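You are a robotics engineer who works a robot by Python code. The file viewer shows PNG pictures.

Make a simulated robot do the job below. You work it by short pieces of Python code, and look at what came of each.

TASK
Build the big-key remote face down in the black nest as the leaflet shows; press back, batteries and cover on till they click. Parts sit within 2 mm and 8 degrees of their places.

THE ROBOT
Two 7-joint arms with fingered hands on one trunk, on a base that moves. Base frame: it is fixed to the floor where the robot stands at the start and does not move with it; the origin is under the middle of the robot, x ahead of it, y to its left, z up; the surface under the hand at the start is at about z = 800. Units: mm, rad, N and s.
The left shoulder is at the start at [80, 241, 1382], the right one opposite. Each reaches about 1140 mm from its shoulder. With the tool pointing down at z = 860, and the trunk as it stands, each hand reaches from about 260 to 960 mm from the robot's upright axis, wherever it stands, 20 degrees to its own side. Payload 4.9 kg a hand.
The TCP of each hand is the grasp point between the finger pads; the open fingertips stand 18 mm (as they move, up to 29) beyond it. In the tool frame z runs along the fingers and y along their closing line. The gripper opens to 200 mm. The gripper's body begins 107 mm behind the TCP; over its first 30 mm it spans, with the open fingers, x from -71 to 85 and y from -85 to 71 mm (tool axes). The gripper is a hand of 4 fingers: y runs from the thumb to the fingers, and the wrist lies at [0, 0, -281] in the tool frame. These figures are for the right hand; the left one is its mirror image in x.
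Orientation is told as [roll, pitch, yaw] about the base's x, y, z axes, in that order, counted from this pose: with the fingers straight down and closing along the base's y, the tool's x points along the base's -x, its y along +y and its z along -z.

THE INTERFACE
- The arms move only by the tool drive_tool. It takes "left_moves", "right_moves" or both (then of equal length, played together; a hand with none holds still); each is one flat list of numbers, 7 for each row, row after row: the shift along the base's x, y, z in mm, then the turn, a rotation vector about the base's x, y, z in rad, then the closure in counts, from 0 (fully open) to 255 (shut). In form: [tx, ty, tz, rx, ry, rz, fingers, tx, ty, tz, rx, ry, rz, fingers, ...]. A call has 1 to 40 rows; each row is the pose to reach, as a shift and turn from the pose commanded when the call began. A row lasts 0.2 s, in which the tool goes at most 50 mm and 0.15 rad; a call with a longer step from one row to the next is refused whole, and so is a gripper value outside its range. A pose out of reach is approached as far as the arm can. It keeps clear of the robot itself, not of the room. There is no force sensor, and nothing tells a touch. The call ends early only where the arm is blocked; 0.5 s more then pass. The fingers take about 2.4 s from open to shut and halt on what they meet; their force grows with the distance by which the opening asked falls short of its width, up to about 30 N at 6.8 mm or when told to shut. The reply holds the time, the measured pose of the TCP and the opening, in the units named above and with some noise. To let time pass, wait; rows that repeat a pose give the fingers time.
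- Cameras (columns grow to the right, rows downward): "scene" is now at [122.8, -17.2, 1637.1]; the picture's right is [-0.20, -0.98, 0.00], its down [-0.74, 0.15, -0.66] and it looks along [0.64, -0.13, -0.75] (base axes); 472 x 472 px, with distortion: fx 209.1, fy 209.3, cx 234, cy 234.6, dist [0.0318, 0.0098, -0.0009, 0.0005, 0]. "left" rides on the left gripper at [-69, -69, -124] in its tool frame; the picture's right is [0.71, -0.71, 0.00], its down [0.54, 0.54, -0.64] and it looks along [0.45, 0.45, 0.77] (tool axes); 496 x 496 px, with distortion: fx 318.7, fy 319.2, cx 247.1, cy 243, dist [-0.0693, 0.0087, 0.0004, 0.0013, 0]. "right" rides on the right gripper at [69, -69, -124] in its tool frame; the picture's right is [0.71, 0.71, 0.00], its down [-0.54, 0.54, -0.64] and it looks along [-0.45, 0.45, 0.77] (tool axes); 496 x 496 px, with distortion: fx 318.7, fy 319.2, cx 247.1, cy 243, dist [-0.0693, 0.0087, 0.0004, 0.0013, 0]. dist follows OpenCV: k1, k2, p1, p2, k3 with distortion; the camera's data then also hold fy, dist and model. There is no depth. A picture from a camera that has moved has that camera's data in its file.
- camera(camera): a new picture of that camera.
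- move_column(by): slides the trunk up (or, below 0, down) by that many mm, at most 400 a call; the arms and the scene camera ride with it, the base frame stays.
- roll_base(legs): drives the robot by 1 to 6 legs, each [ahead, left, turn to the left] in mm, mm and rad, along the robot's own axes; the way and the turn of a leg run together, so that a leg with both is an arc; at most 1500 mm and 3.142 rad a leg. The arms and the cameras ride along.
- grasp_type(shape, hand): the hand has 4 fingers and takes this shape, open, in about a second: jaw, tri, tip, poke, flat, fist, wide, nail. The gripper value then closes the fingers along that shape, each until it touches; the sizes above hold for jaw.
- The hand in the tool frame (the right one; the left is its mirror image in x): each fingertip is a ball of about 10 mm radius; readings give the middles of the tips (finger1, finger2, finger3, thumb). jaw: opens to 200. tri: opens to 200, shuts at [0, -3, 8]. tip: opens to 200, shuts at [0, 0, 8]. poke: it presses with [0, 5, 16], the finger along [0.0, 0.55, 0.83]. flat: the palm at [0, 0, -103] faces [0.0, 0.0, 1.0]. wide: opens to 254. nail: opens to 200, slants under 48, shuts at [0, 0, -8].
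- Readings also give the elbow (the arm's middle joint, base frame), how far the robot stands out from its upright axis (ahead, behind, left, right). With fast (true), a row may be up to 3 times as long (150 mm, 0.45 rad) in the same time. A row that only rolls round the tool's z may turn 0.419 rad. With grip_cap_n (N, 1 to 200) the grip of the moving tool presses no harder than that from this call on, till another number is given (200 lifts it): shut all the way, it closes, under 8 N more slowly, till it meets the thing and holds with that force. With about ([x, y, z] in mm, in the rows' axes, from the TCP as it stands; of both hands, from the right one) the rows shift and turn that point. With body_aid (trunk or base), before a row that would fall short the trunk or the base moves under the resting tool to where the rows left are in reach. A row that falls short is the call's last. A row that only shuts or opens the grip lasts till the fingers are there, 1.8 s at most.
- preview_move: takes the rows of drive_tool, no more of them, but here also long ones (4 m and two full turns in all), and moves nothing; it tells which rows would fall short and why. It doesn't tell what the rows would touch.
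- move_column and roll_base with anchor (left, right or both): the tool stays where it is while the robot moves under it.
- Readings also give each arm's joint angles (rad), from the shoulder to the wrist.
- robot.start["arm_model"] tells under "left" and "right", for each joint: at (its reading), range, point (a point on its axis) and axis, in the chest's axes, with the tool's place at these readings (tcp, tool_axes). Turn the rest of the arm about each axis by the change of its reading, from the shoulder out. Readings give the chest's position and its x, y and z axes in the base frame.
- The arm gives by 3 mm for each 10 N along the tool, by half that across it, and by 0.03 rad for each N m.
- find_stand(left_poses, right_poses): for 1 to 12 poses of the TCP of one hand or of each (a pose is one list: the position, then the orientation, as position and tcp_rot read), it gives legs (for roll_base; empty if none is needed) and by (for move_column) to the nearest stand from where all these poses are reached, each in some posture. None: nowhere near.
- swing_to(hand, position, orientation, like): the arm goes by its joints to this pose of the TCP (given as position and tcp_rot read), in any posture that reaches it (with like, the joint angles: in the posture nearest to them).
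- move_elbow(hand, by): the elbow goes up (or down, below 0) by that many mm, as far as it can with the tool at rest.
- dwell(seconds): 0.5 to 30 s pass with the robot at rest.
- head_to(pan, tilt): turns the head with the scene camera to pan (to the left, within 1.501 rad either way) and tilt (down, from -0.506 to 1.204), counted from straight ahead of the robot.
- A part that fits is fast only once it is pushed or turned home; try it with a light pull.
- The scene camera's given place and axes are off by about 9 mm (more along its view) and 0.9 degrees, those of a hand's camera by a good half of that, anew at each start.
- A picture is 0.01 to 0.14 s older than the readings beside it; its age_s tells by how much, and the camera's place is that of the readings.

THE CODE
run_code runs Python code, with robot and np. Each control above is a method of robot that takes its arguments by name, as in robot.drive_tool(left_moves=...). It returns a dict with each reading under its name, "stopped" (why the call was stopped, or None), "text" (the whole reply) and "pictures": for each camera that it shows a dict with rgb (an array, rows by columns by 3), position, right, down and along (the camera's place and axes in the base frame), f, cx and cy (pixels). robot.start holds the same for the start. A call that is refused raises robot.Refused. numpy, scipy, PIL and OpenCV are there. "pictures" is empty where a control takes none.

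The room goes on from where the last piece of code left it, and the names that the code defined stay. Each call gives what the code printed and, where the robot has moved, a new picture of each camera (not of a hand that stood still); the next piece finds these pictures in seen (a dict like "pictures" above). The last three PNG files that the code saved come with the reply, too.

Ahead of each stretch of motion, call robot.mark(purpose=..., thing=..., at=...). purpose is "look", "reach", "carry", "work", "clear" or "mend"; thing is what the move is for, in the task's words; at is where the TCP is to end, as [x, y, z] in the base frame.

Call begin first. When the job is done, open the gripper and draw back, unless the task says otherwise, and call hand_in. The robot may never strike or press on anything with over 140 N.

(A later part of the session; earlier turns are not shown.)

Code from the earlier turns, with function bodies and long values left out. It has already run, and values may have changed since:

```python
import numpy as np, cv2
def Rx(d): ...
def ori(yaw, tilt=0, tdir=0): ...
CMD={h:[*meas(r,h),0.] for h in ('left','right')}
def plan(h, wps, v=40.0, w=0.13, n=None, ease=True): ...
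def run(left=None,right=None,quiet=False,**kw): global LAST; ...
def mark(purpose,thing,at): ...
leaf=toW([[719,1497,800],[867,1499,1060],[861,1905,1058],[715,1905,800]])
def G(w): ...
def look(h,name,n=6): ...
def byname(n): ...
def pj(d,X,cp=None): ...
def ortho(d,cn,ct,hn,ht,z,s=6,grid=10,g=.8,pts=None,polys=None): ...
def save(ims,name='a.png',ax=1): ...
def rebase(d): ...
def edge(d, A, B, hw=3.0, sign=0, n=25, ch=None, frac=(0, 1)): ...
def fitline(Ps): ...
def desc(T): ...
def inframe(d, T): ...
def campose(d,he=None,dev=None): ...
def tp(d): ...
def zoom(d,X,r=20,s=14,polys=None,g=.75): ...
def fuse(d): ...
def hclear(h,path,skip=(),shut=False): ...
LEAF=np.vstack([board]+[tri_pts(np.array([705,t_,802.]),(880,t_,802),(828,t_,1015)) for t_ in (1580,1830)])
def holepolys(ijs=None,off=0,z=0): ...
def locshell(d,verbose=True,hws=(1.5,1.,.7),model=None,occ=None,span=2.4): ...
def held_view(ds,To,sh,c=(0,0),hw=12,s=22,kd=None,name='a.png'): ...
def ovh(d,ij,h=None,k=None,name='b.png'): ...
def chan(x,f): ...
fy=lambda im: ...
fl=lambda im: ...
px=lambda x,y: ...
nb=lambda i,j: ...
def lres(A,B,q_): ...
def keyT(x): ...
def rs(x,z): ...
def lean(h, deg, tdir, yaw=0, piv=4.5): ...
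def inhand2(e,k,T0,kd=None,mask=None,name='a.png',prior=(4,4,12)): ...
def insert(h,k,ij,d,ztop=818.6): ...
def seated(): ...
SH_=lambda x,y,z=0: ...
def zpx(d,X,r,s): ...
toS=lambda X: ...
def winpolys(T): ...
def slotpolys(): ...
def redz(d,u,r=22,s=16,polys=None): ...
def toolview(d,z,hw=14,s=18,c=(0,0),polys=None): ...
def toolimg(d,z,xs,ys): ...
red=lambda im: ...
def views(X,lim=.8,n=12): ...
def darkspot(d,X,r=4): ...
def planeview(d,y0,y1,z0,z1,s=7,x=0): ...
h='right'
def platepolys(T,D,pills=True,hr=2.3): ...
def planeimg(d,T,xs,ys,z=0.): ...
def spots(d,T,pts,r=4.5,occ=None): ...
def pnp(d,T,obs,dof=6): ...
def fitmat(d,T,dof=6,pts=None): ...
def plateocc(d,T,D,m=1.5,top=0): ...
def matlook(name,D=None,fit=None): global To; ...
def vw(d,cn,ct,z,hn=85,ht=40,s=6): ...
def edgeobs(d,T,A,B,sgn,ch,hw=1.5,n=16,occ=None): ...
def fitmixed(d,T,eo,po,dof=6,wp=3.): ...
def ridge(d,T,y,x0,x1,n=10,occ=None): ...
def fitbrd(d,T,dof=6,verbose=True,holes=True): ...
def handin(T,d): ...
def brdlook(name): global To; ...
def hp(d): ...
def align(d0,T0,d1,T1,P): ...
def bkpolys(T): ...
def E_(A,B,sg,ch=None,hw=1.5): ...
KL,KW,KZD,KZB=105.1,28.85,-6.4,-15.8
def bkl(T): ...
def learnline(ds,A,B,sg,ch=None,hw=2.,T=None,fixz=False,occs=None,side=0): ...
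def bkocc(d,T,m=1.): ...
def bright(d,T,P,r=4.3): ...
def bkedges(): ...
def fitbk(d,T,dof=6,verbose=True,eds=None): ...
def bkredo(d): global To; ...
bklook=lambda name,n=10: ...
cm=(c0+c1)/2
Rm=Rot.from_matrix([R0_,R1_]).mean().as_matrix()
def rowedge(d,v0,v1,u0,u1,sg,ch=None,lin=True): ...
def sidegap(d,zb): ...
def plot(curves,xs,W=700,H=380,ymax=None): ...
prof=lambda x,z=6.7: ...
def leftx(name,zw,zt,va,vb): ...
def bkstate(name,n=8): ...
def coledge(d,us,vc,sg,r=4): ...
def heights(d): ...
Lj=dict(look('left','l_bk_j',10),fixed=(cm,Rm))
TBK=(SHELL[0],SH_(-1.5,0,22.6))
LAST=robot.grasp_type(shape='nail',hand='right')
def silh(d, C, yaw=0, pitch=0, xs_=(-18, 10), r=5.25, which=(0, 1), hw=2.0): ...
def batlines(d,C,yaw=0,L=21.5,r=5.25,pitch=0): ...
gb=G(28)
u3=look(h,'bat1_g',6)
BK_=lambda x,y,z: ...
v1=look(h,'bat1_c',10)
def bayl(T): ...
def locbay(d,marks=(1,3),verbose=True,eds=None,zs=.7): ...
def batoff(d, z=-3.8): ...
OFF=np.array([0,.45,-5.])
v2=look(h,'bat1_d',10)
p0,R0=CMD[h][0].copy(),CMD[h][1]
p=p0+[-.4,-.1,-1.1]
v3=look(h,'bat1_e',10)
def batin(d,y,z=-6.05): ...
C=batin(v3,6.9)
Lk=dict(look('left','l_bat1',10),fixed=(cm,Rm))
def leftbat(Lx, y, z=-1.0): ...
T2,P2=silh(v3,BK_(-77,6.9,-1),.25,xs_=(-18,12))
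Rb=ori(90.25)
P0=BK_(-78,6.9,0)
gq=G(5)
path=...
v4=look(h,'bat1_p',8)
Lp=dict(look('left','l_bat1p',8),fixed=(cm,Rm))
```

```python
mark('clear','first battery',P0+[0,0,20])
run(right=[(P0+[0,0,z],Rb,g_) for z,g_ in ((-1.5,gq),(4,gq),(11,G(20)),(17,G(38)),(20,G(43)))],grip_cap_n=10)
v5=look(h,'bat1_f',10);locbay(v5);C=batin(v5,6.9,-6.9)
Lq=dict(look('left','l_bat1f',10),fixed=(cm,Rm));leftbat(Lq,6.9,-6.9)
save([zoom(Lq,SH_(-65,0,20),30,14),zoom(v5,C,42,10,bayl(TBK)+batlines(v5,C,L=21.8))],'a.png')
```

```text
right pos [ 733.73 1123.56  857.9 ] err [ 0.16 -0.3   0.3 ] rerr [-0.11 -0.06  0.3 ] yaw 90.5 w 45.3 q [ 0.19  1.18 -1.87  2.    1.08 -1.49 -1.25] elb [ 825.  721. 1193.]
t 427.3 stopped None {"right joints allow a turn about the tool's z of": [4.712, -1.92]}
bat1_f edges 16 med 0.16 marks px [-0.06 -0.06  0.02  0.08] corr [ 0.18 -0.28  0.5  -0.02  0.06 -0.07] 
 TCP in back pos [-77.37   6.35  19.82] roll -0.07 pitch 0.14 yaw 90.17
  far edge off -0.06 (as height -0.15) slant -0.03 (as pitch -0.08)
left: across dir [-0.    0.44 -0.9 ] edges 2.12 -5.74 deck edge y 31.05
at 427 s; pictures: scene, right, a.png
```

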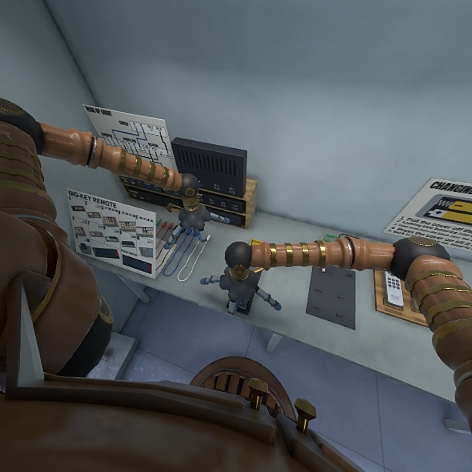

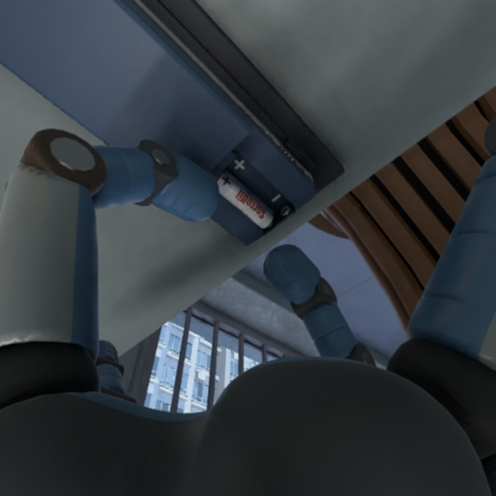

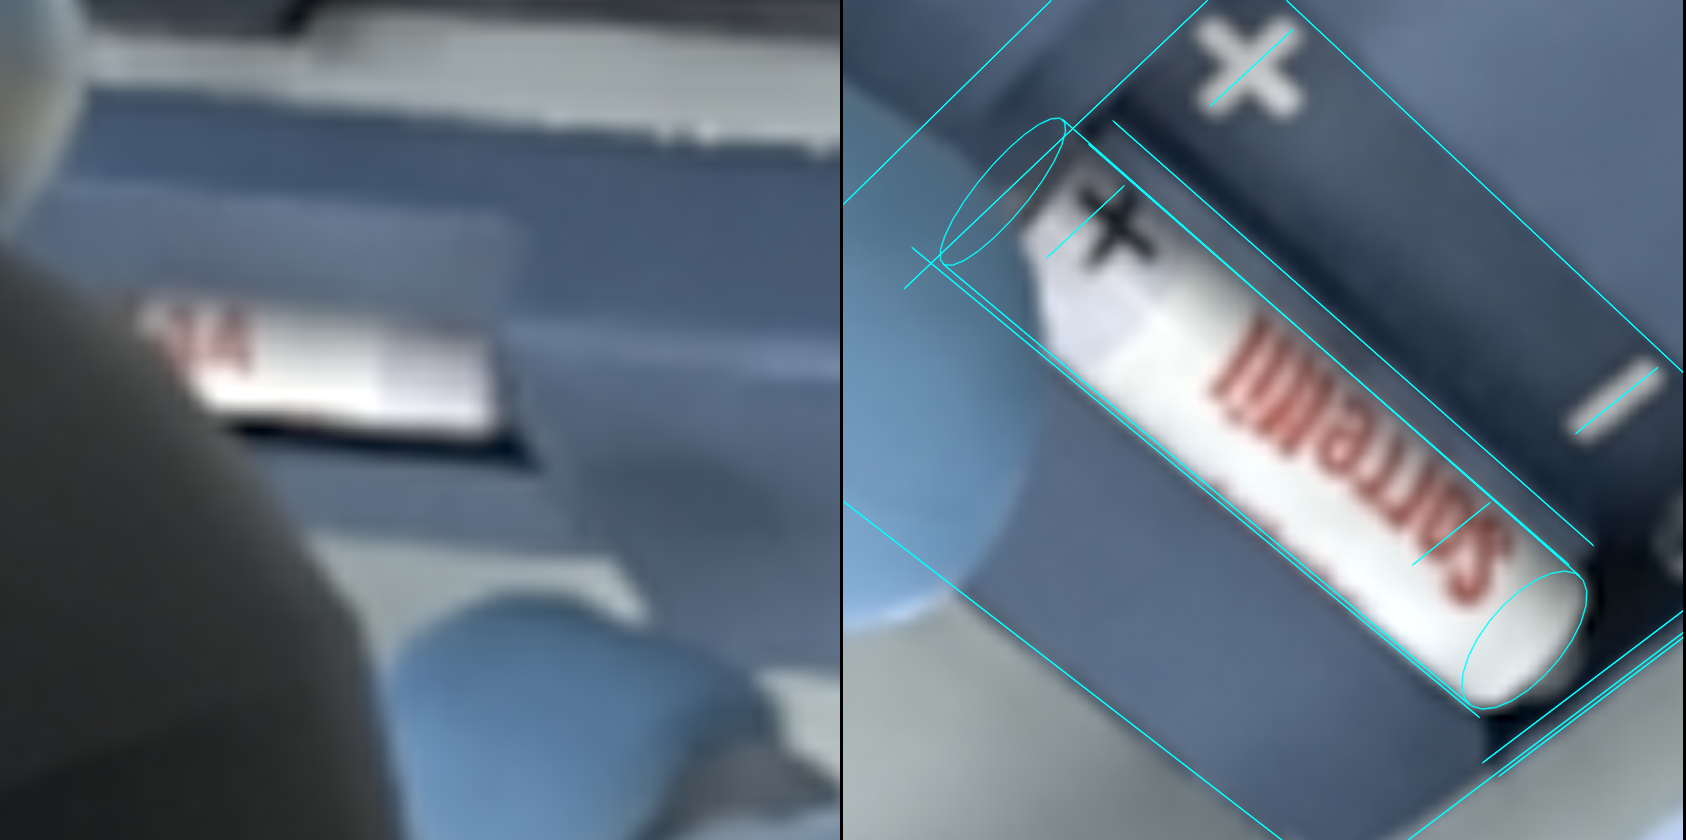

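```python
BT2=np.array([996.8,822.1,808.]);Rg=Rx(5)@ori(90)
mark('reach','second battery',BT2+[0,0,4.5])
path=plan(h,[([780,1075,868],None,G(43)),([970,850,860],Rg,G(42)),(BT2+[0,-.4,25],Rg,G(42))],v=40)
print(len(path),hclear(h,path))
run(right=path,grip_cap_n=10)
u5=look(h,'bat2_a',10);fuse(u5);print(desc(tp(u5)),u5['w'])
T_,P=silh(u5,BT2,xs_=(-19,-4));print(np.median(P[0][:,1]),np.median(P[1][:,1]))
save([zoom(u5,BT2,50,8,batlines(u5,BT2,L=21.7)),ortho(u5,990,940,70,50,822,5.7,10)],'a.png')
```

```text
12 {'posts': (33.7, 0), 'tray': (25.7, 11), 'remotes': (58.1, 11)}
right pos [996.59 821.81 832.9 ] err [-0.21  0.11 -0.1 ] rerr [-0.13 -0.17  0.31] yaw 90.3 w 42.3 q [ 0.78  1.31 -1.92  1.69  1.3  -1.19 -2.15] elb [ 751.  487. 1251.]
t 430.1 stopped None {"right joints allow a turn about the tool's z of": [5.76, -0.873]}
pos [996.41 821.9  831.7 ] roll -179.86 pitch 4.94 yaw -89.67 42.3
5.612392015468614 -4.924021643437006
at 430 s; pictures: scene, right, a.png
```

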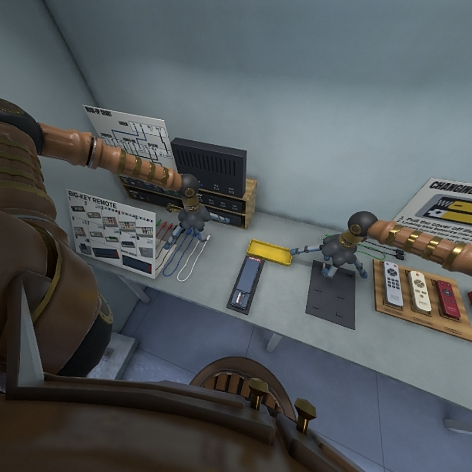

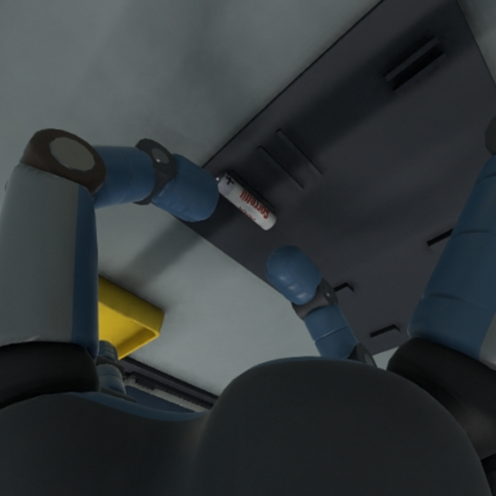

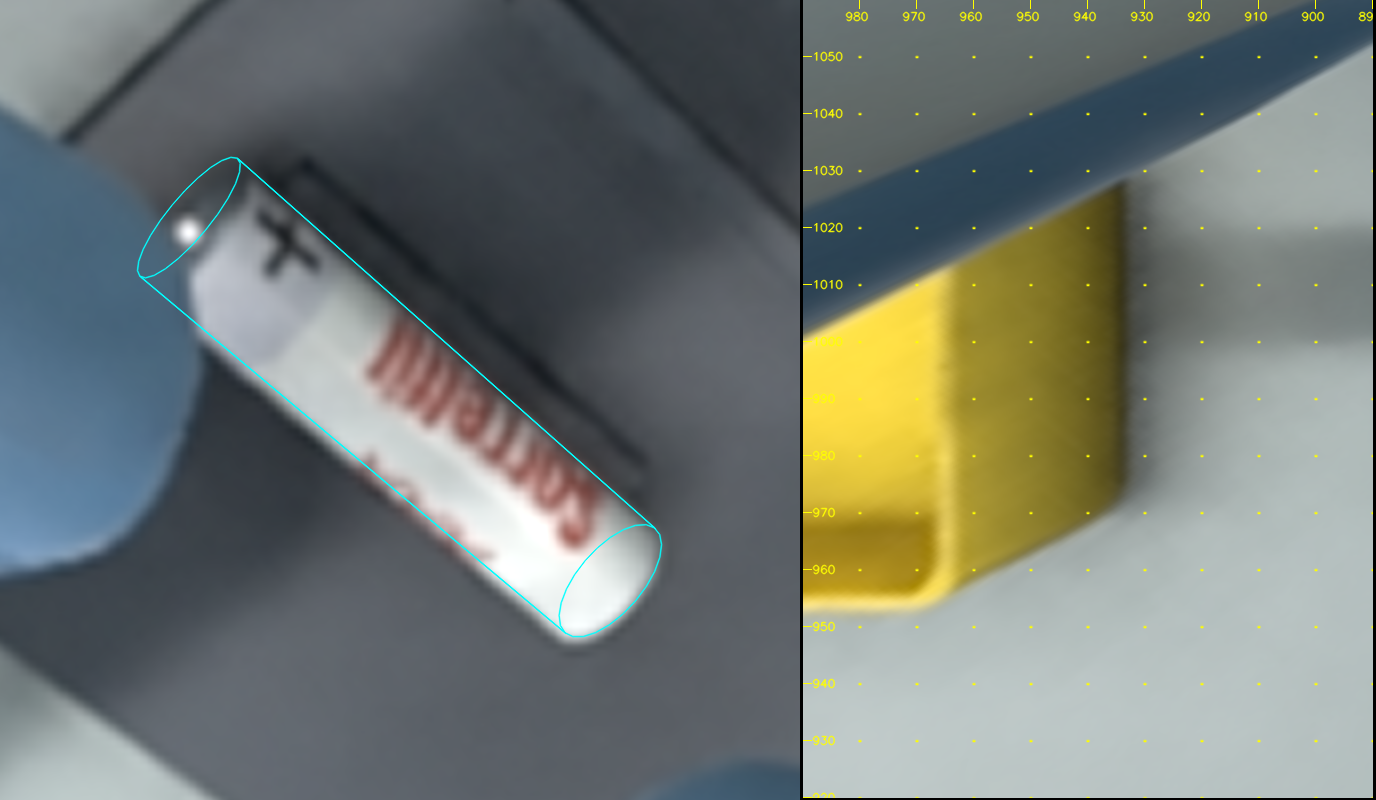

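```python
rebase(u5)
Pg=np.array([996.6,822.1,812.3])
path=plan(h,[(Pg,Rg,G(42))],v=6.5)
run(right=path+[(Pg,Rg,gb)]*3,grip_cap_n=1.6)
u6=look(h,'bat2_g',8);fuse(u6);print(u6['w'],u6['tips'])
save([toolview(x,1.45,hw=30,s=12) for x in (u3,u6)],'b.png')
```

```text
rebase right [996.41 821.9  831.7 ] shift [-0.39  0.2  -1.3 ] [-0.06 -0.14  0.32]
right pos [997.71 821.57 813.  ] err [ 1.11 -0.53  0.7 ] rerr [-0.24 -0.29 -0.16] yaw 89.8 w 37.1 q [ 0.77  1.28 -1.93  1.67  1.28 -1.18 -2.15] elb [ 752.  491. 1241.]
t 432.5 stopped None {"right joints allow a turn about the tool's z of": [5.76, -0.873]}
37.1 [[ 139.9   -0.3   -8.2]
 [   0.5   27.8   -8.7]
 [-140.3    0.3   -9.8]
 [   0.4  -28.2   -8.4]]
at 433 s; pictures: scene, right, b.png
```

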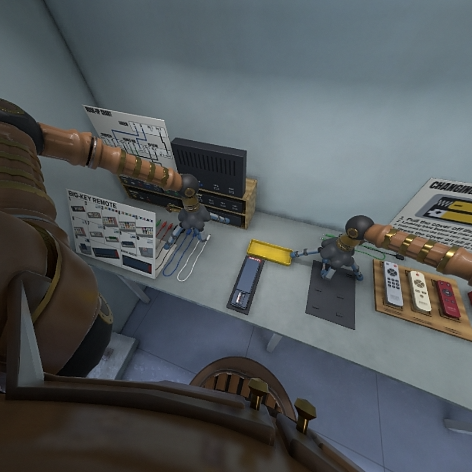

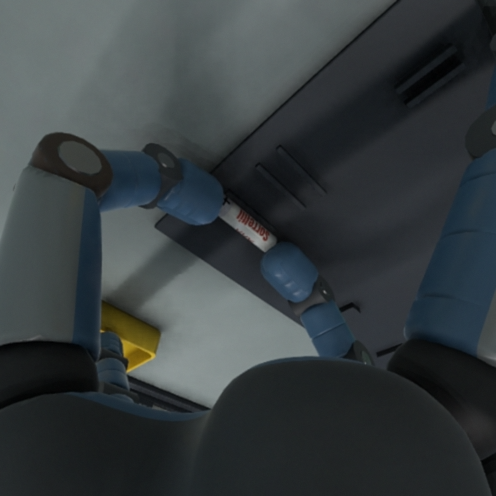

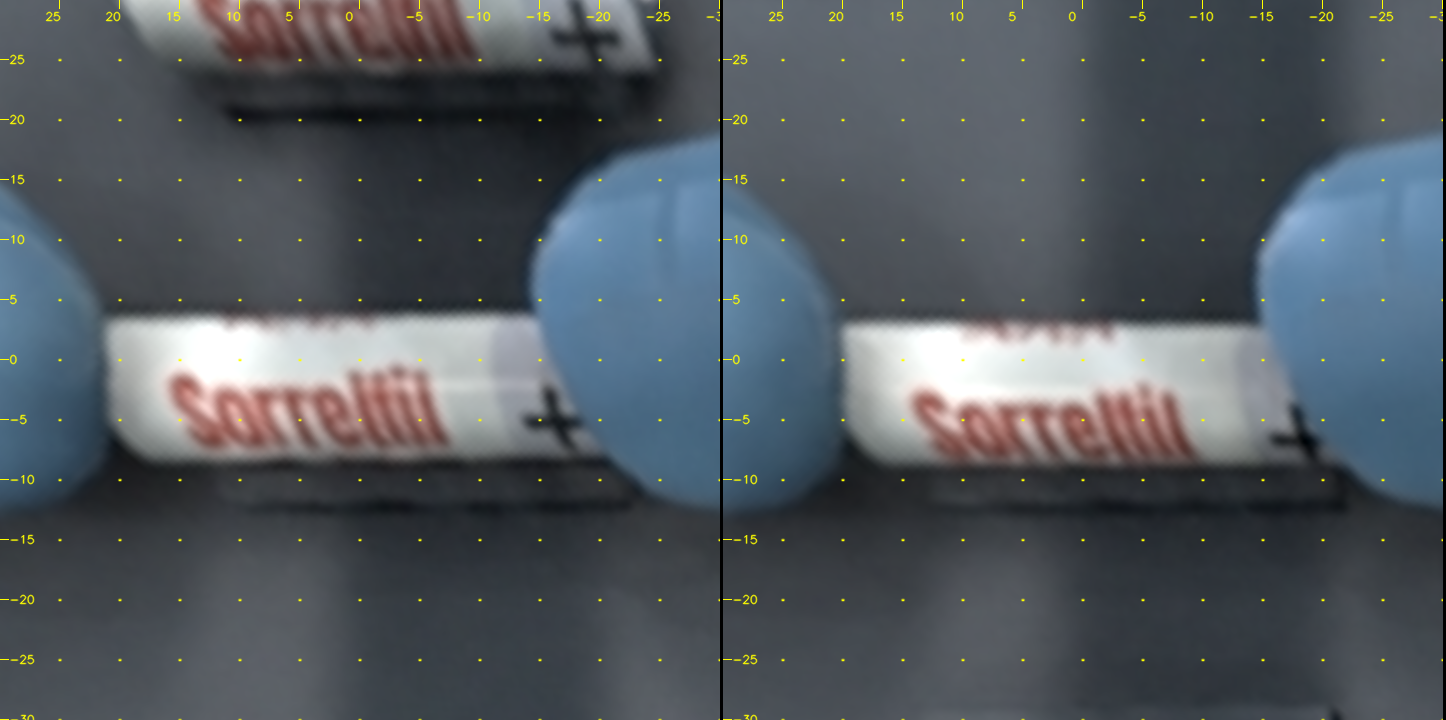

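```python
p0,R0=CMD[h][0].copy(),CMD[h][1]
mark('carry','second battery',BK_(-77,-6.9,4))
run(right=[(p0+[0,0,dz],R0,gb) for dz in (2,8,16,24,32)],grip_cap_n=1.6,quiet=True)
u7=look(h,'bat2_b',4);fuse(u7);print(u7['w'],u7['tips'])
if 34<u7['w']<41:
    p=BK_(-77.3,-6.9,9.5)-OFF
    path=plan(h,[([975,850,863],None,gb),(p+[14,-22,13],Rb,gb),(p,Rb,gb)],v=38)
    run(right=path,grip_cap_n=3)
    w1=look(h,'bat2_c',10);fuse(w1);print(w1['w']);Cb=batoff(w1,-5.)
    save([zoom(w1,Cb+[0,-3,-5],45,10,bayl(TBK)+batlines(w1,Cb,L=21.8))],'a.png')
    save([toolview(x,1.45,hw=30,s=12) for x in (v1,w1)],'b.png')
```

```text
37.1 [[ 139.2   -0.5   -6.7]
 [   0.5   27.8   -8.7]
 [-139.2   -0.7   -8.1]
 [   0.4  -28.2   -8.4]]
right pos [ 733.87 1108.42  853.6 ] err [-0.46 -1.18  1.5 ] rerr [-0.06  0.06 -0.04] yaw 90.2 w 36.9 q [ 0.23  1.18 -1.89  2.02  1.07 -1.48 -1.26] elb [ 824.  709. 1192.]
t 436.7 stopped None {"right joints allow a turn about the tool's z of": [4.712, -1.92]}
36.9
  far edge [-4.    4.79] -0.87 0.36 near [-3.89 -5.48] 0.41 0.07
at 437 s; pictures: scene, right, a.png, b.png
```

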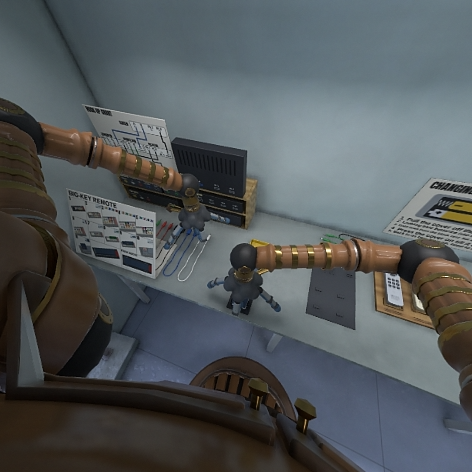

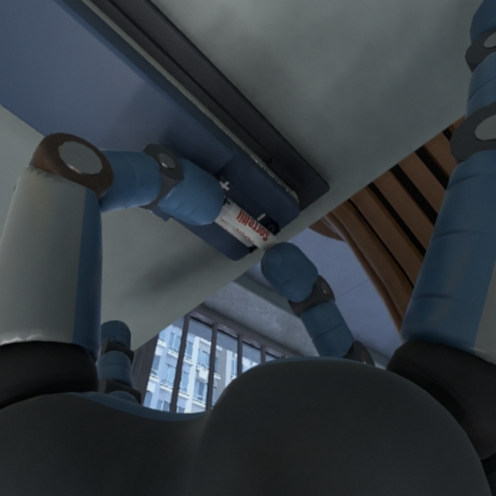

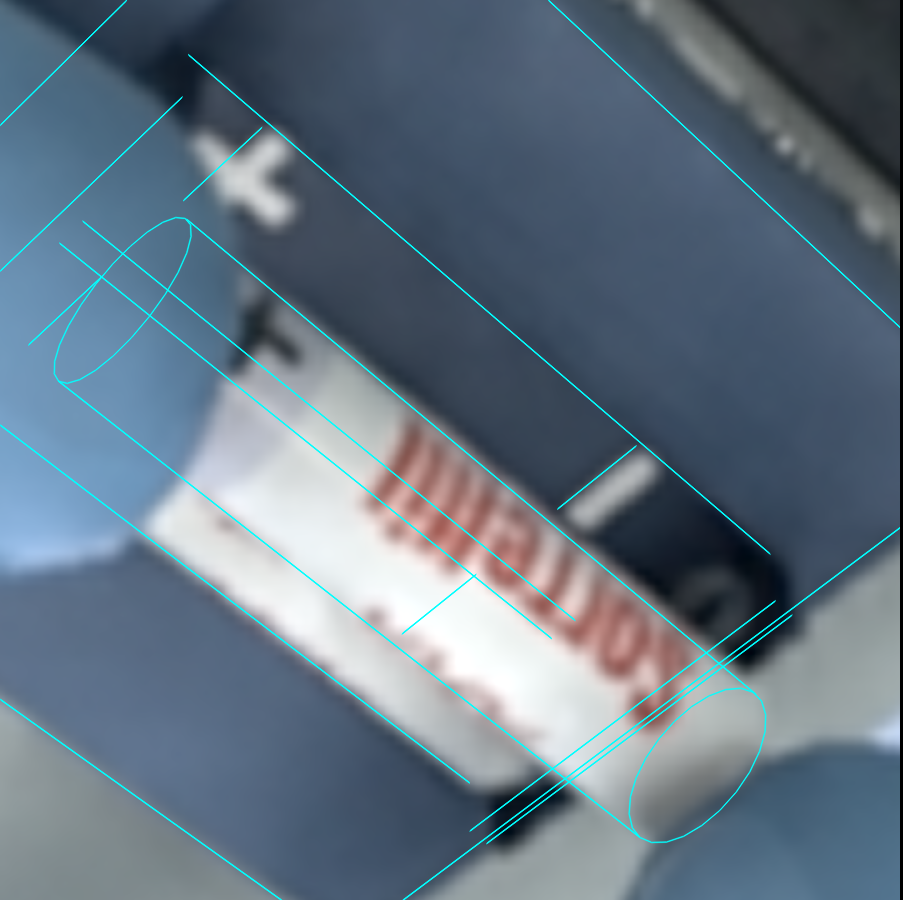

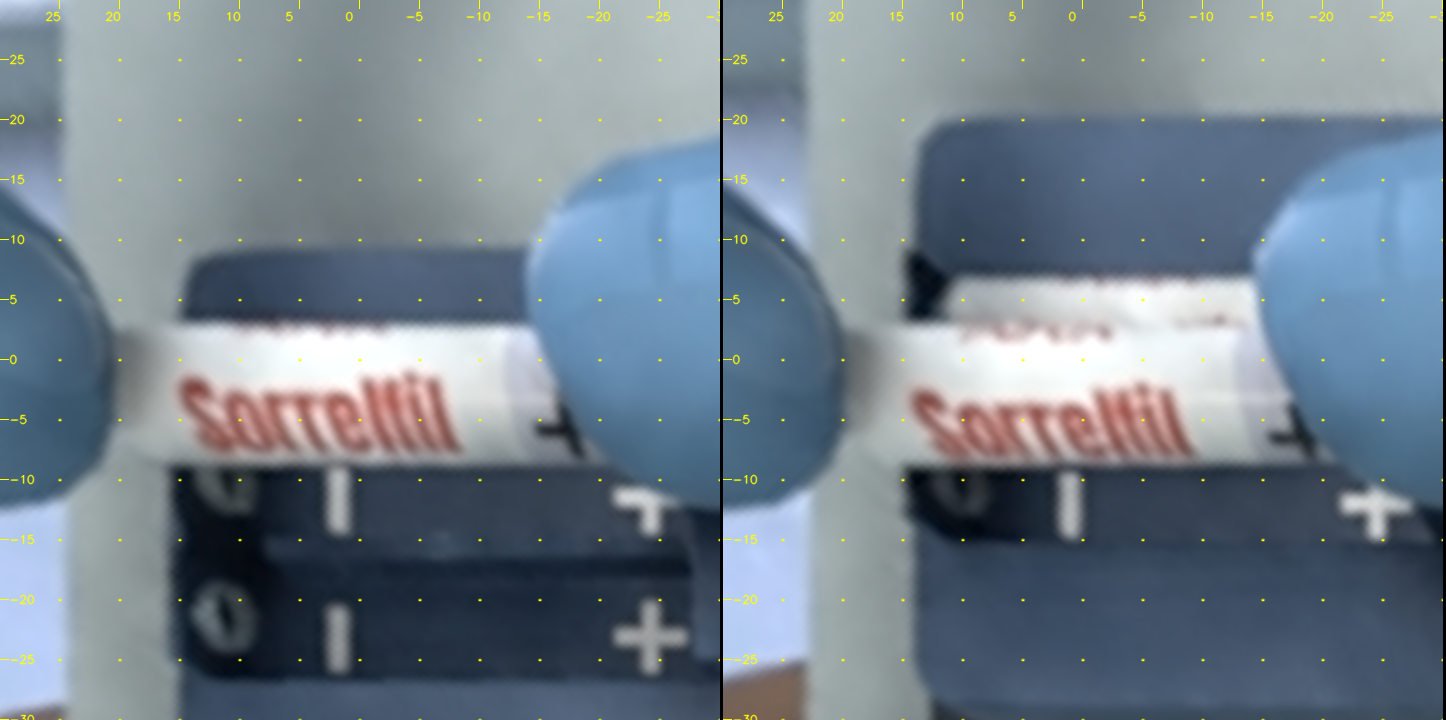

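```python
EDS=[([-30,KW,0],[95,KW,0],1,None,24),([-97,KW,KZD],[-70,KW,KZD],1,None,8),([-KL,-22,KZD],[-KL,-12,KZD],1,None,4),([-KL,18,KZD],[-KL,23,KZD],1,None,2)]
locbay(w1,(3,),eds=EDS)
Hb=TBK[0].T@(tp(w1)[1]-TBK[1]);dl=np.array([-77.6,-7.25,3.2])-Hb;print(dl)
if np.abs(dl[:2]).max()<2.5:
    p0,R0=CMD[h][0].copy(),CMD[h][1]
    run(right=[(p0+[dl[0]*min(1,s_*3),dl[1]*min(1,s_*3),(dl[2]-.3)*s_],R0,gb) for s_ in (.15,.4,.65,.85,1,1)],grip_cap_n=3)
    w2=look(h,'bat2_d',10);fuse(w2);print(w2['w'],w2['tips'])
    save([toolview(x,1.45,hw=30,s=12) for x in (v2,w2)],'b.png')
```

```text
bat2_c edges 28 med 1.18 marks px [ 0.13 -0.25] corr [  0.25 -12.48  -4.03  -0.11  -0.03   0.06] 
 TCP in back pos [-77.25 -20.21  11.1 ] roll 0.02 pitch 0.14 yaw 90.01
[-0.35 12.96 -7.9 ]
at 437 s; pictures: none, as the robot has not moved
```

```python
def bright(d,T,P,r=4.3):
    o=np.arange(-r,r+.01,.15);c=np.array(P[:2],float);mk=d.get('mask')
    for it in range(3):
        im,uv=planeimg(d,T,c[0]+o[:,None],c[1]+o[None,:],P[2]);gI=im[...,0].copy();ok=np.ones(gI.shape,bool) if mk is None else mk[uv[...,1].round().astype(int),uv[...,0].round().astype(int)]==0
        bg=np.percentile(gI[ok],45);fg=np.percentile(gI[ok],97)
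        w=np.clip((gI-bg)/(fg-bg)*2.5-.75,0,1)*ok;c=c+[(w*o[:,None]).sum()/w.sum(),(w*o[None,:]).sum()/w.sum()]
    return c,pj(d,np.r_[c,P[2]]@T[0].T+T[1])
def batmask(d,C,r=5.6):
    mk=np.zeros((496,496),np.uint8);P=np.vstack(batlines(d,C,L=23,r=r));cv2.fillConvexPoly(mk,cv2.convexHull(np.round(pj(d,P)).astype(np.int32)),1);return mk
fuse(w1);w1['mask']=batmask(w1,tp(w1)[1]+OFF)|batmask(w1,BK_(-77,6.9,-7));w1['dev']=w1['dev']
locbay(w1,(3,),eds=EDS[:2])
save([zoom(w1,tp(w1)[1]+OFF+[0,-3,-5],55,8,bayl(TBK)+batlines(w1,tp(w1)[1]+OFF,L=21.8)+batlines(w1,BK_(-77,6.9,-7),L=21.8))],'a.png')
```

```text
bat2_c edges 22 med 0.19 marks px [-0.04 -0.03] corr [ 1.38  0.04 -0.04 -0.01  0.03 -0.06] 
 TCP in back pos [-76.06  -7.7   15.09] roll 0.08 pitch 0.03 yaw 89.88
at 437 s; pictures: a.png
```

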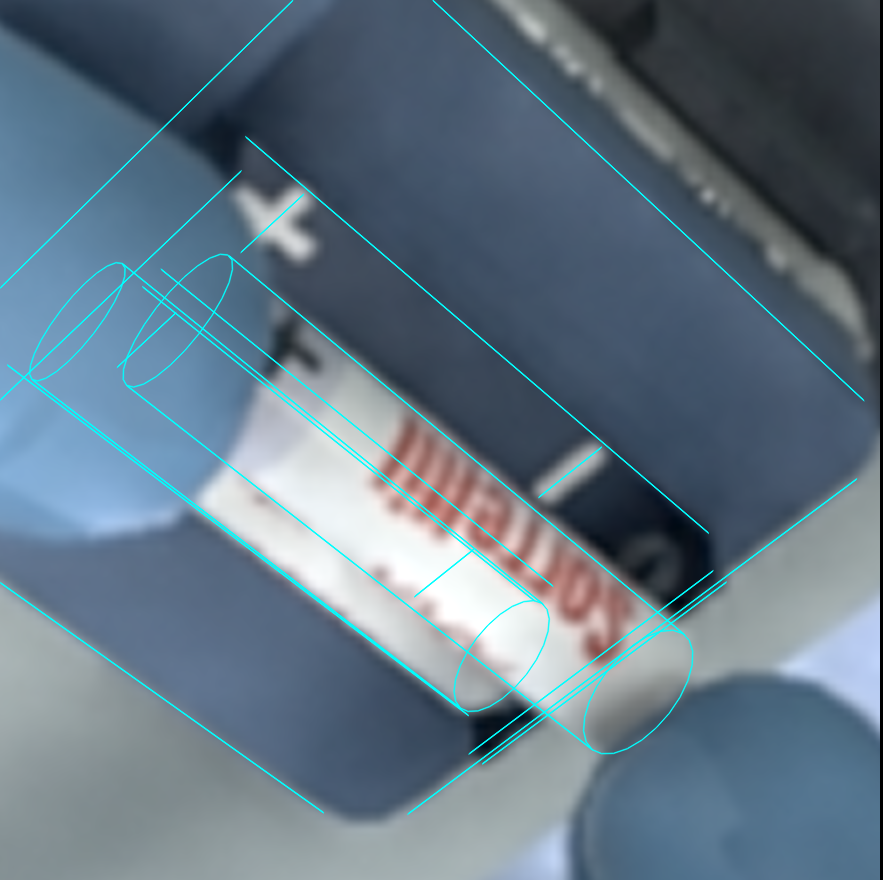

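```python
dl=np.array([-1.2,.25,-11.2]);p0,R0=CMD[h][0].copy(),CMD[h][1]
run(right=[(p0+[dl[0]*min(1,s_*3),dl[1]*min(1,s_*3),dl[2]*s_],R0,gb) for s_ in (.15,.4,.65,.85,1,1)],grip_cap_n=3)
w2=look(h,'bat2_d',10);fuse(w2);print(w2['w'],w2['tips'])
w2['mask']=batmask(w2,tp(w2)[1]+OFF)|batmask(w2,BK_(-77,6.9,-7))
locbay(w2,(),eds=EDS[:2]+[([-97,-KW,KZD],[-55,-KW,KZD],1,None,8)])
save([toolview(x,1.45,hw=30,s=12) for x in (v2,w2)],'b.png')
save([zoom(w2,tp(w2)[1]+OFF+[0,-3,0],55,8,bayl(TBK)+batlines(w2,tp(w2)[1]+OFF,L=21.8))],'a.png')
```

```text
right pos [ 734.38 1109.37  842.3 ] err [ 1.25 -0.49  1.4 ] rerr [0.06 0.17 0.13] yaw 90.4 w 36.9 q [ 0.23  1.17 -1.91  2.01  1.06 -1.46 -1.26] elb [ 818.  706. 1188.]
t 438.1 stopped None {"right joints allow a turn about the tool's z of": [4.712, -1.92]}
36.9 [[ 132.3    0.    -2.2]
 [   0.5   27.8   -8.7]
 [-131.9    0.4   -3.1]
 [   0.4  -28.2   -8.4]]
bat2_d edges 29 med 0.19 marks px [] corr [-0.26  0.07  0.51 -0.02  0.03 -0.06] 
 TCP in back pos [-78.16  -7.12   4.86] roll 0.18 pitch -0.08 yaw 90.04
at 439 s; pictures: scene, right, b.png, a.png
```

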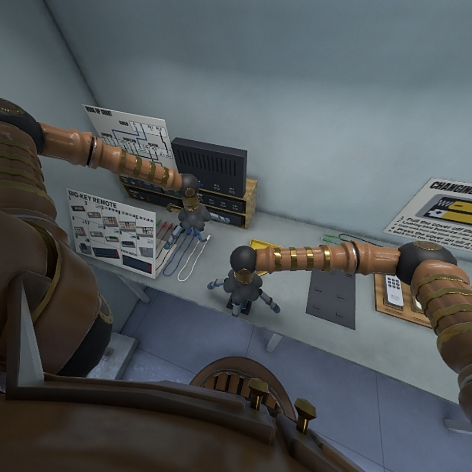

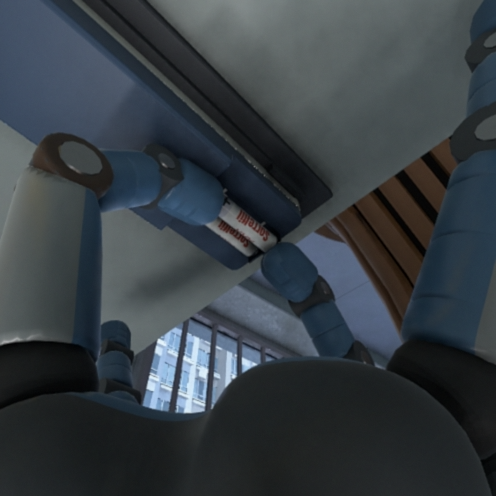

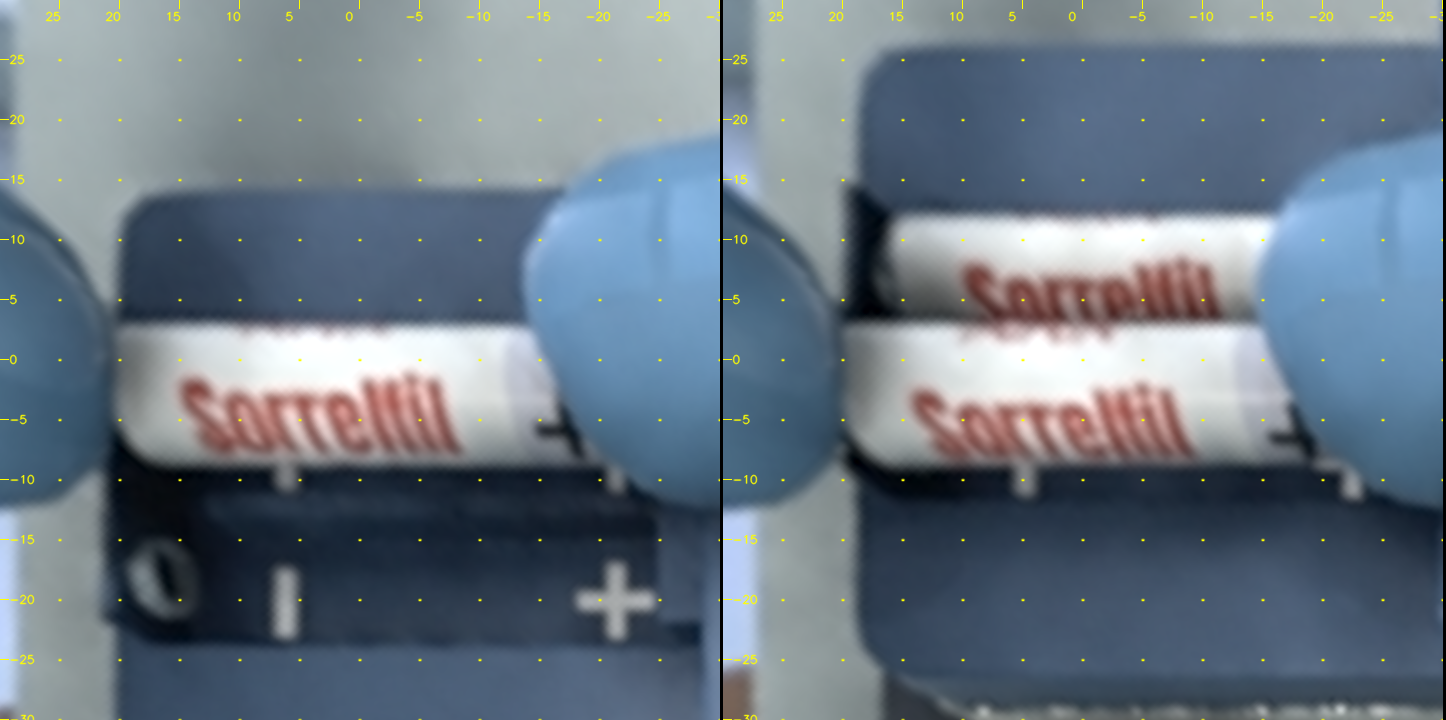

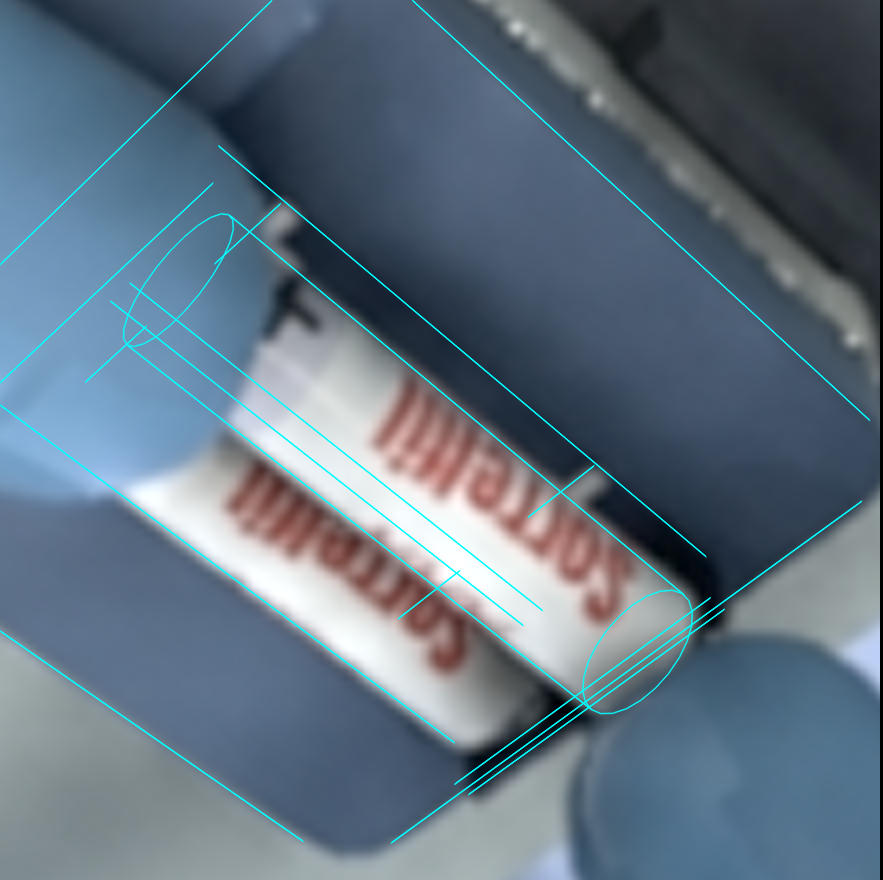

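```python
p0,R0=CMD[h][0].copy(),CMD[h][1];p=p0+[0,0,-1.3]
run(right=[(p,R0,gb),(p,R0,gb)],grip_cap_n=3,quiet=True)
mark('clear','second battery',p+[0,0,12])
run(right=[(p,R0,G(43)),(p+[0,0,.5],R0,G(43)),(p+[0,0,3],R0,G(43)),(p+[0,0,8],R0,G(43)),(p+[0,0,12],R0,G(43))],grip_cap_n=10)
w3=look(h,'bat2_e',10);locbay(w3,(),eds=EDS[:2]+[([-97,-KW,KZD],[-55,-KW,KZD],1,None,8)])
C=BK_(-77,-6.9,-1);T2,P2=silh(w3,C,.25,xs_=(-18,12));print(np.median(P2[0][:,1]),np.median(P2[1][:,1]))
save([zoom(w3,C,45,10,bayl(TBK)+batlines(w3,C,L=21.8)+batlines(w3,BK_(-77,6.9,-7),L=21.8)),zoom(w3,C,45,10)[:,150:]],'a.png')
```

```text
right pos [ 732.98 1109.5   853.2 ] err [-0.15 -0.36  1.6 ] rerr [0.17 0.17 0.13] yaw 90.4 w 42.9 q [ 0.23  1.18 -1.89  2.03  1.07 -1.48 -1.26] elb [ 822.  707. 1193.]
t 441.4 stopped None {"right joints allow a turn about the tool's z of": [4.712, -1.92]}
bat2_e edges 30 med 0.12 marks px [] corr [-0.09  0.53  0.62 -0.01  0.   -0.02] 
 TCP in back pos [-78.31  -7.09  15.1 ] roll 0.13 pitch -0.12 yaw 90.04
5.350839437961475 -5.441097650969849
at 441 s; pictures: scene, right, a.png
```

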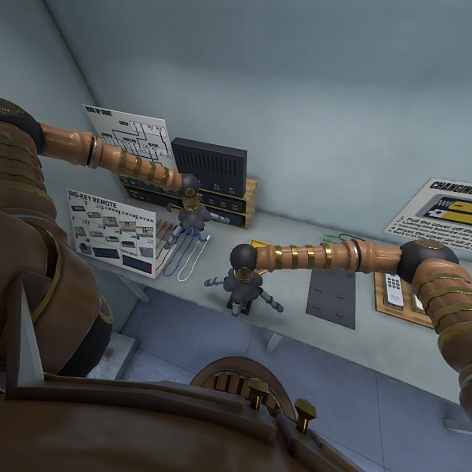

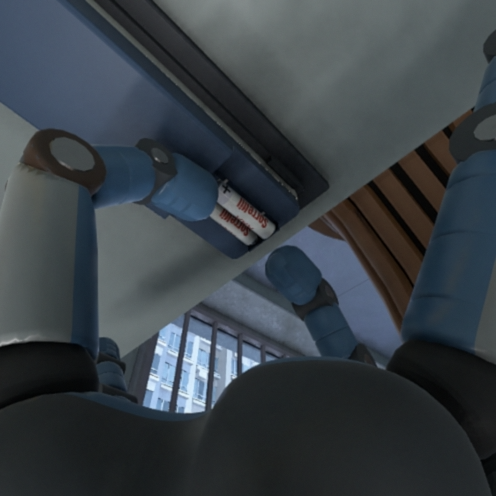

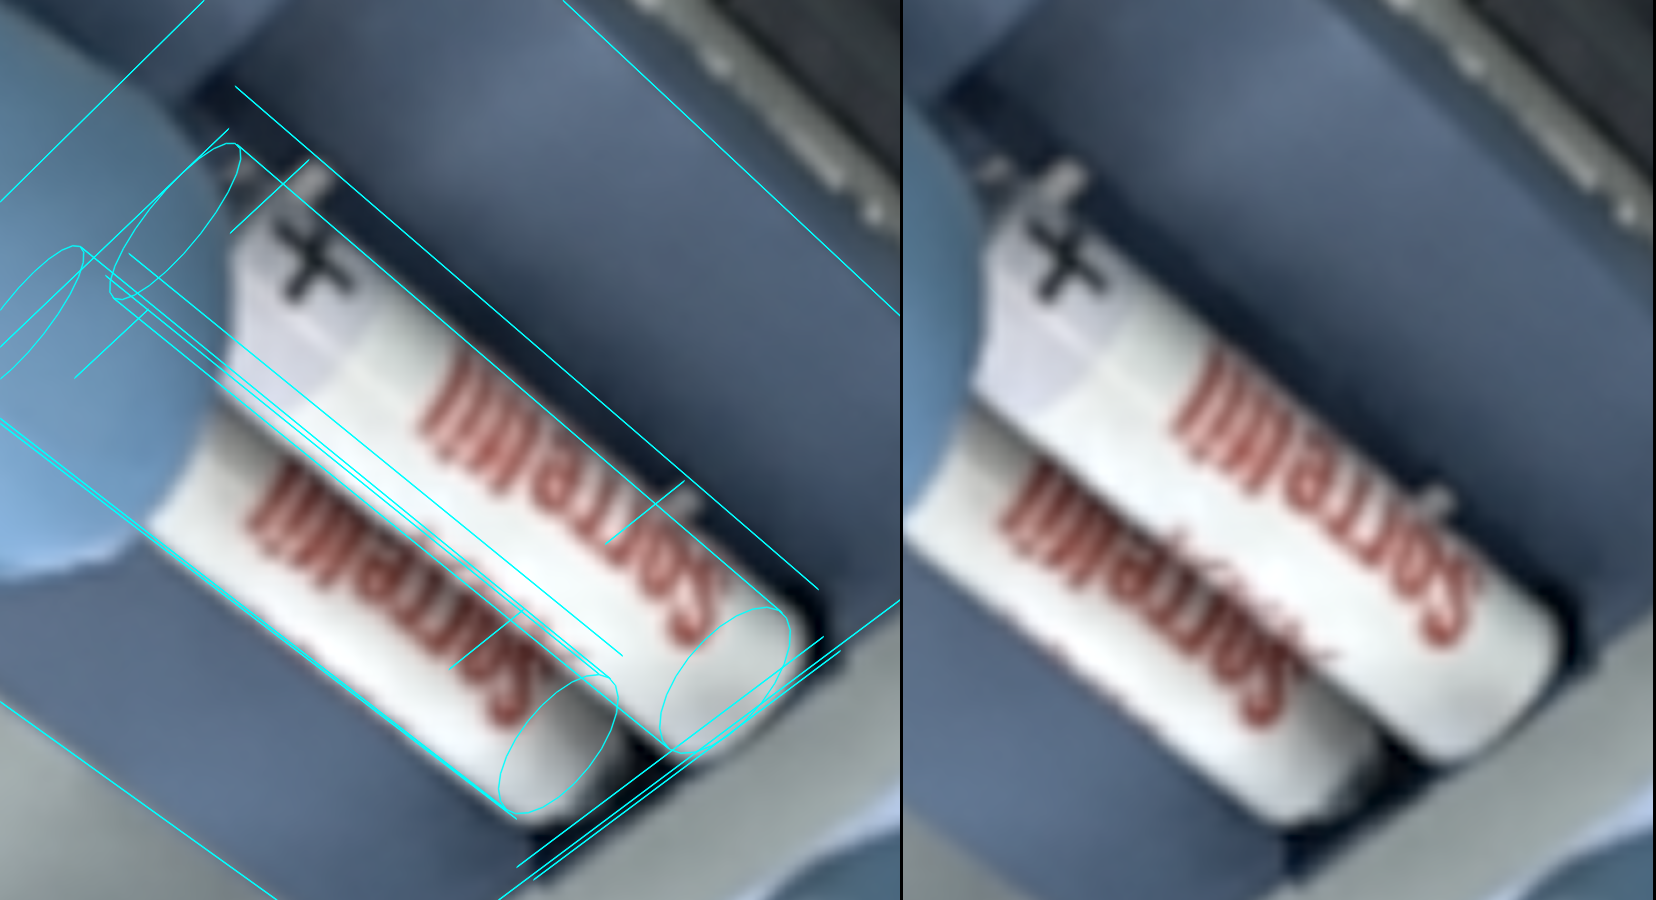

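```python
rebase(w3)
P0=BK_(-78.6,-6.9,0)
mark('work','second battery',P0)
path=[(P0+[0,0,13.5],Rb,G(25)),(P0+[0,0,12],Rb,gq),(P0+[0,0,10],Rb,gq),(P0+[0,0,8.5],Rb,gq)]+[(P0+[0,0,z],Rb,gq) for z in (6.5,4.5,2.5,.5,-1.5,-3.5,-5.3,-5.3)]
run(right=path,grip_cap_n=30);print(LAST['right_fingertips'])
mark('clear','second battery',P0+[0,0,20])
run(right=[(P0+[0,0,z],Rb,g_) for z,g_ in ((-1.5,gq),(4,gq),(11,G(20)),(17,G(38)),(20,G(45)))],grip_cap_n=10)
w5=look(h,'bat2_f',10);locbay(w5,(),eds=EDS[:2]+[([-97,-KW,KZD],[-55,-KW,KZD],1,None,8)])
C=batin(w5,6.9,-6.9);C2=BK_(-77,-6.9,-6.9);T2,P2=silh(w5,C2,.25,xs_=(-18,12));print(fitline(P2[0]),fitline(P2[1]))
Lr=dict(look('left','l_bat2f',10),fixed=(cm,Rm))
save([zoom(Lr,SH_(-65,0,20),30,14),zoom(w5,BK_(-77,0,-5),42,10,batlines(w5,C,L=21.8)+batlines(w5,C2,L=21.8))],'a.png')
```

```text
rebase right [ 733.33 1109.86  852.7 ] shift [0.2 0.  1.1] [0.12 0.13 0.04]
right pos [ 733.55 1109.59  835.9 ] err [ 0.52 -0.46  3.6 ] rerr [-0.34 -0.   -0.04] yaw 90.2 w 5.2 q [ 0.22  1.16 -1.91  2.    1.05 -1.46 -1.26] elb [ 819.  708. 1186.]
t 444.3 stopped None {"right joints allow a turn about the tool's z of": [4.712, -1.92]}
[[145.3, 0.2, -13.3], [-0.3, 12.4, -7.9], [-146.4, 0.4, -12.2], [0.8, -11.0, -7.8]]
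right pos [ 733.76 1108.72  858.9 ] err [ 0.73 -1.33  1.3 ] rerr [-0.34  0.11  0.07] yaw 90.3 w 46.1 q [ 0.22  1.18 -1.88  2.03  1.08 -1.49 -1.25] elb [ 825.  705. 1193.]
t 445.9 stopped None {"right joints allow a turn about the tool's z of": [4.712, -1.92]}
bat2_f edges 30 med 0.16 marks px [] corr [-0.69  0.1   0.13 -0.03  0.04 -0.05] 
 TCP in back pos [-78.44  -7.6   20.71] roll 0.05 pitch 0.32 yaw 90.02
  far edge off 0.01 (as height 0.03) slant -0.16 (as pitch -0.34)
(array([2.26, 5.34]), np.float64(0.09383477053720891), np.float64(0.015628480602940358)) (array([-1.91, -4.97]), np.float64(0.8643711735695462), np.float64(0.12527618236766427))
at 446 s; pictures: scene, right, a.png
```

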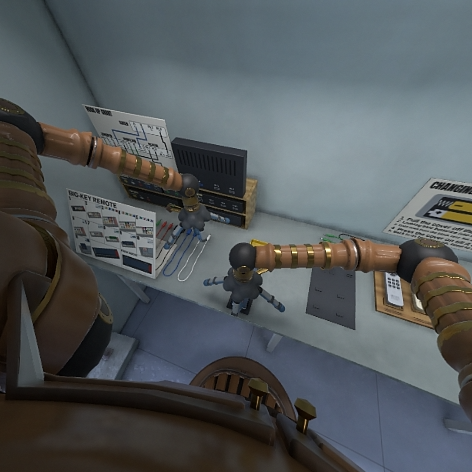

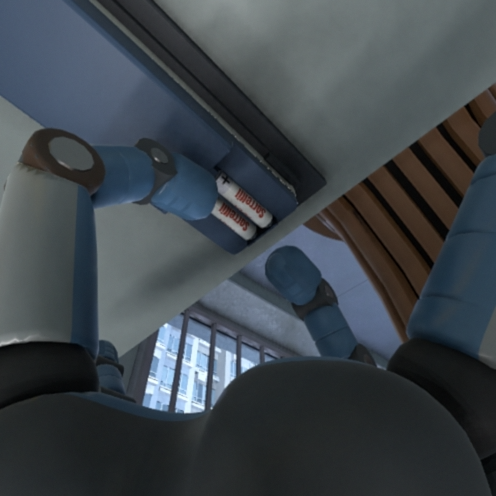

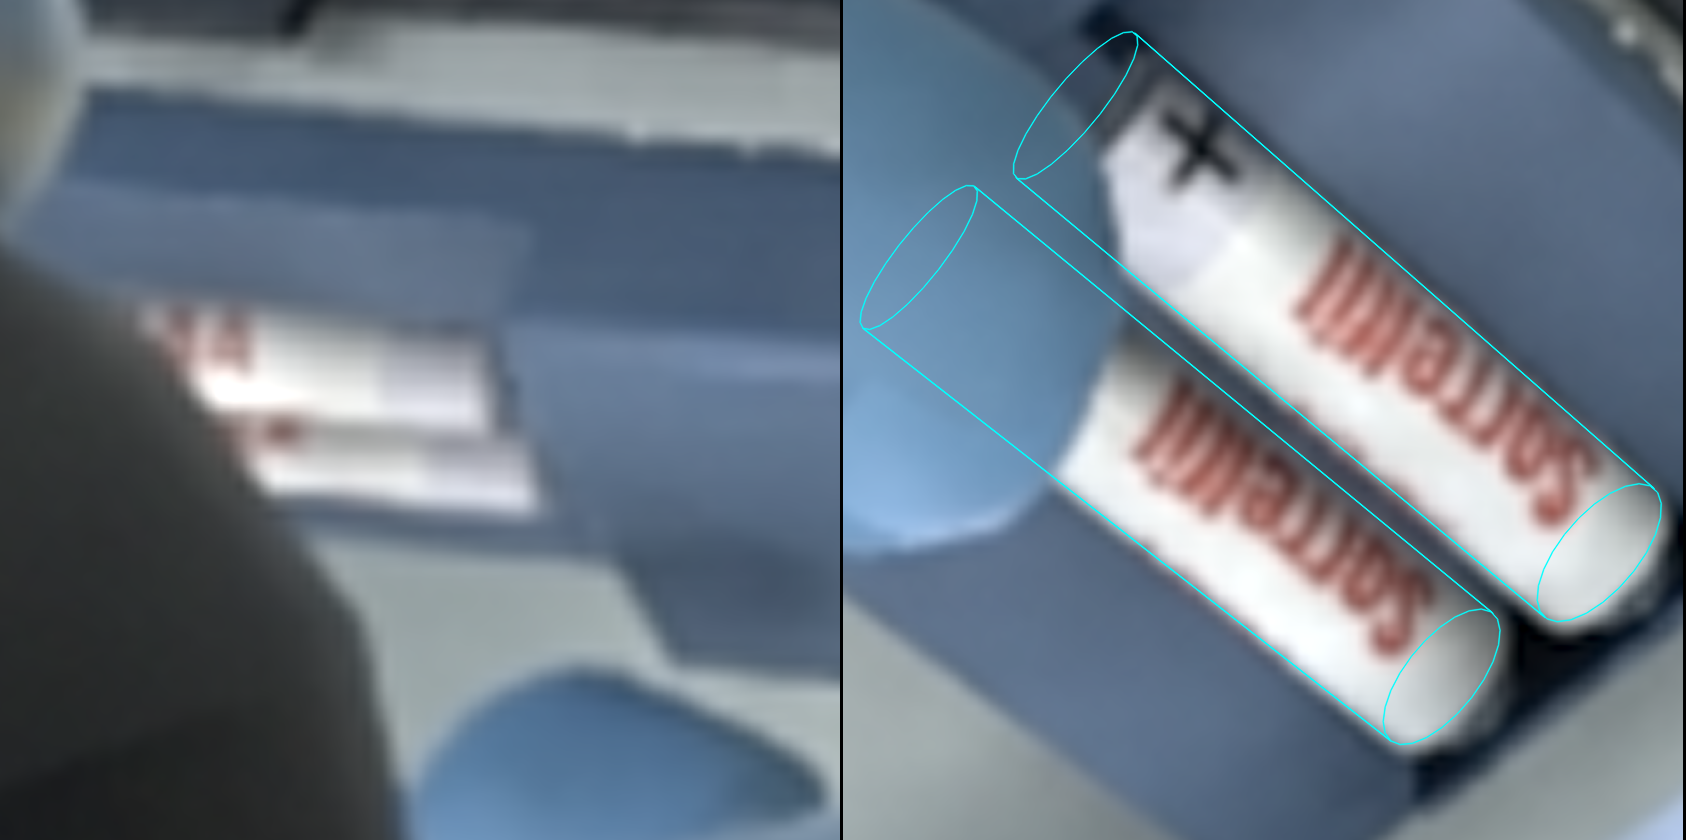

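```python
rs=byname('r_start');rsh=byname('r_shell_hi')
print(campose(rs)[0],campose(rsh)[0])
save([ortho(x,770,150,70,70,805,6,10) for x in (rs,rsh)],'a.png')
save([zoom(x,[770,150,805],40,9) for x in (rs,rsh)],'b.png')
print(LEAF,leaf)
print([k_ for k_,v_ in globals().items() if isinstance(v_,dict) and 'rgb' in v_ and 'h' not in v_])
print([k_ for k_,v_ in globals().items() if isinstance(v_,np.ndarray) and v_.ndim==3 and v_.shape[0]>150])
```

```text
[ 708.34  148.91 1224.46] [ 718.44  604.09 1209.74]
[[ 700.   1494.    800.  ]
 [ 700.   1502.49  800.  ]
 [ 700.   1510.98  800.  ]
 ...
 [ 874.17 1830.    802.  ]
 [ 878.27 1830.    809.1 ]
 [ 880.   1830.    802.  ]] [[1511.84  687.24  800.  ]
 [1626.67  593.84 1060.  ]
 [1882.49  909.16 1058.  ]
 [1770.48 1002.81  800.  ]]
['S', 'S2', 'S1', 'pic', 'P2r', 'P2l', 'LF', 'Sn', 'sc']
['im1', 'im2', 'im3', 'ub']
at 446 s; pictures: a.png, b.png
```

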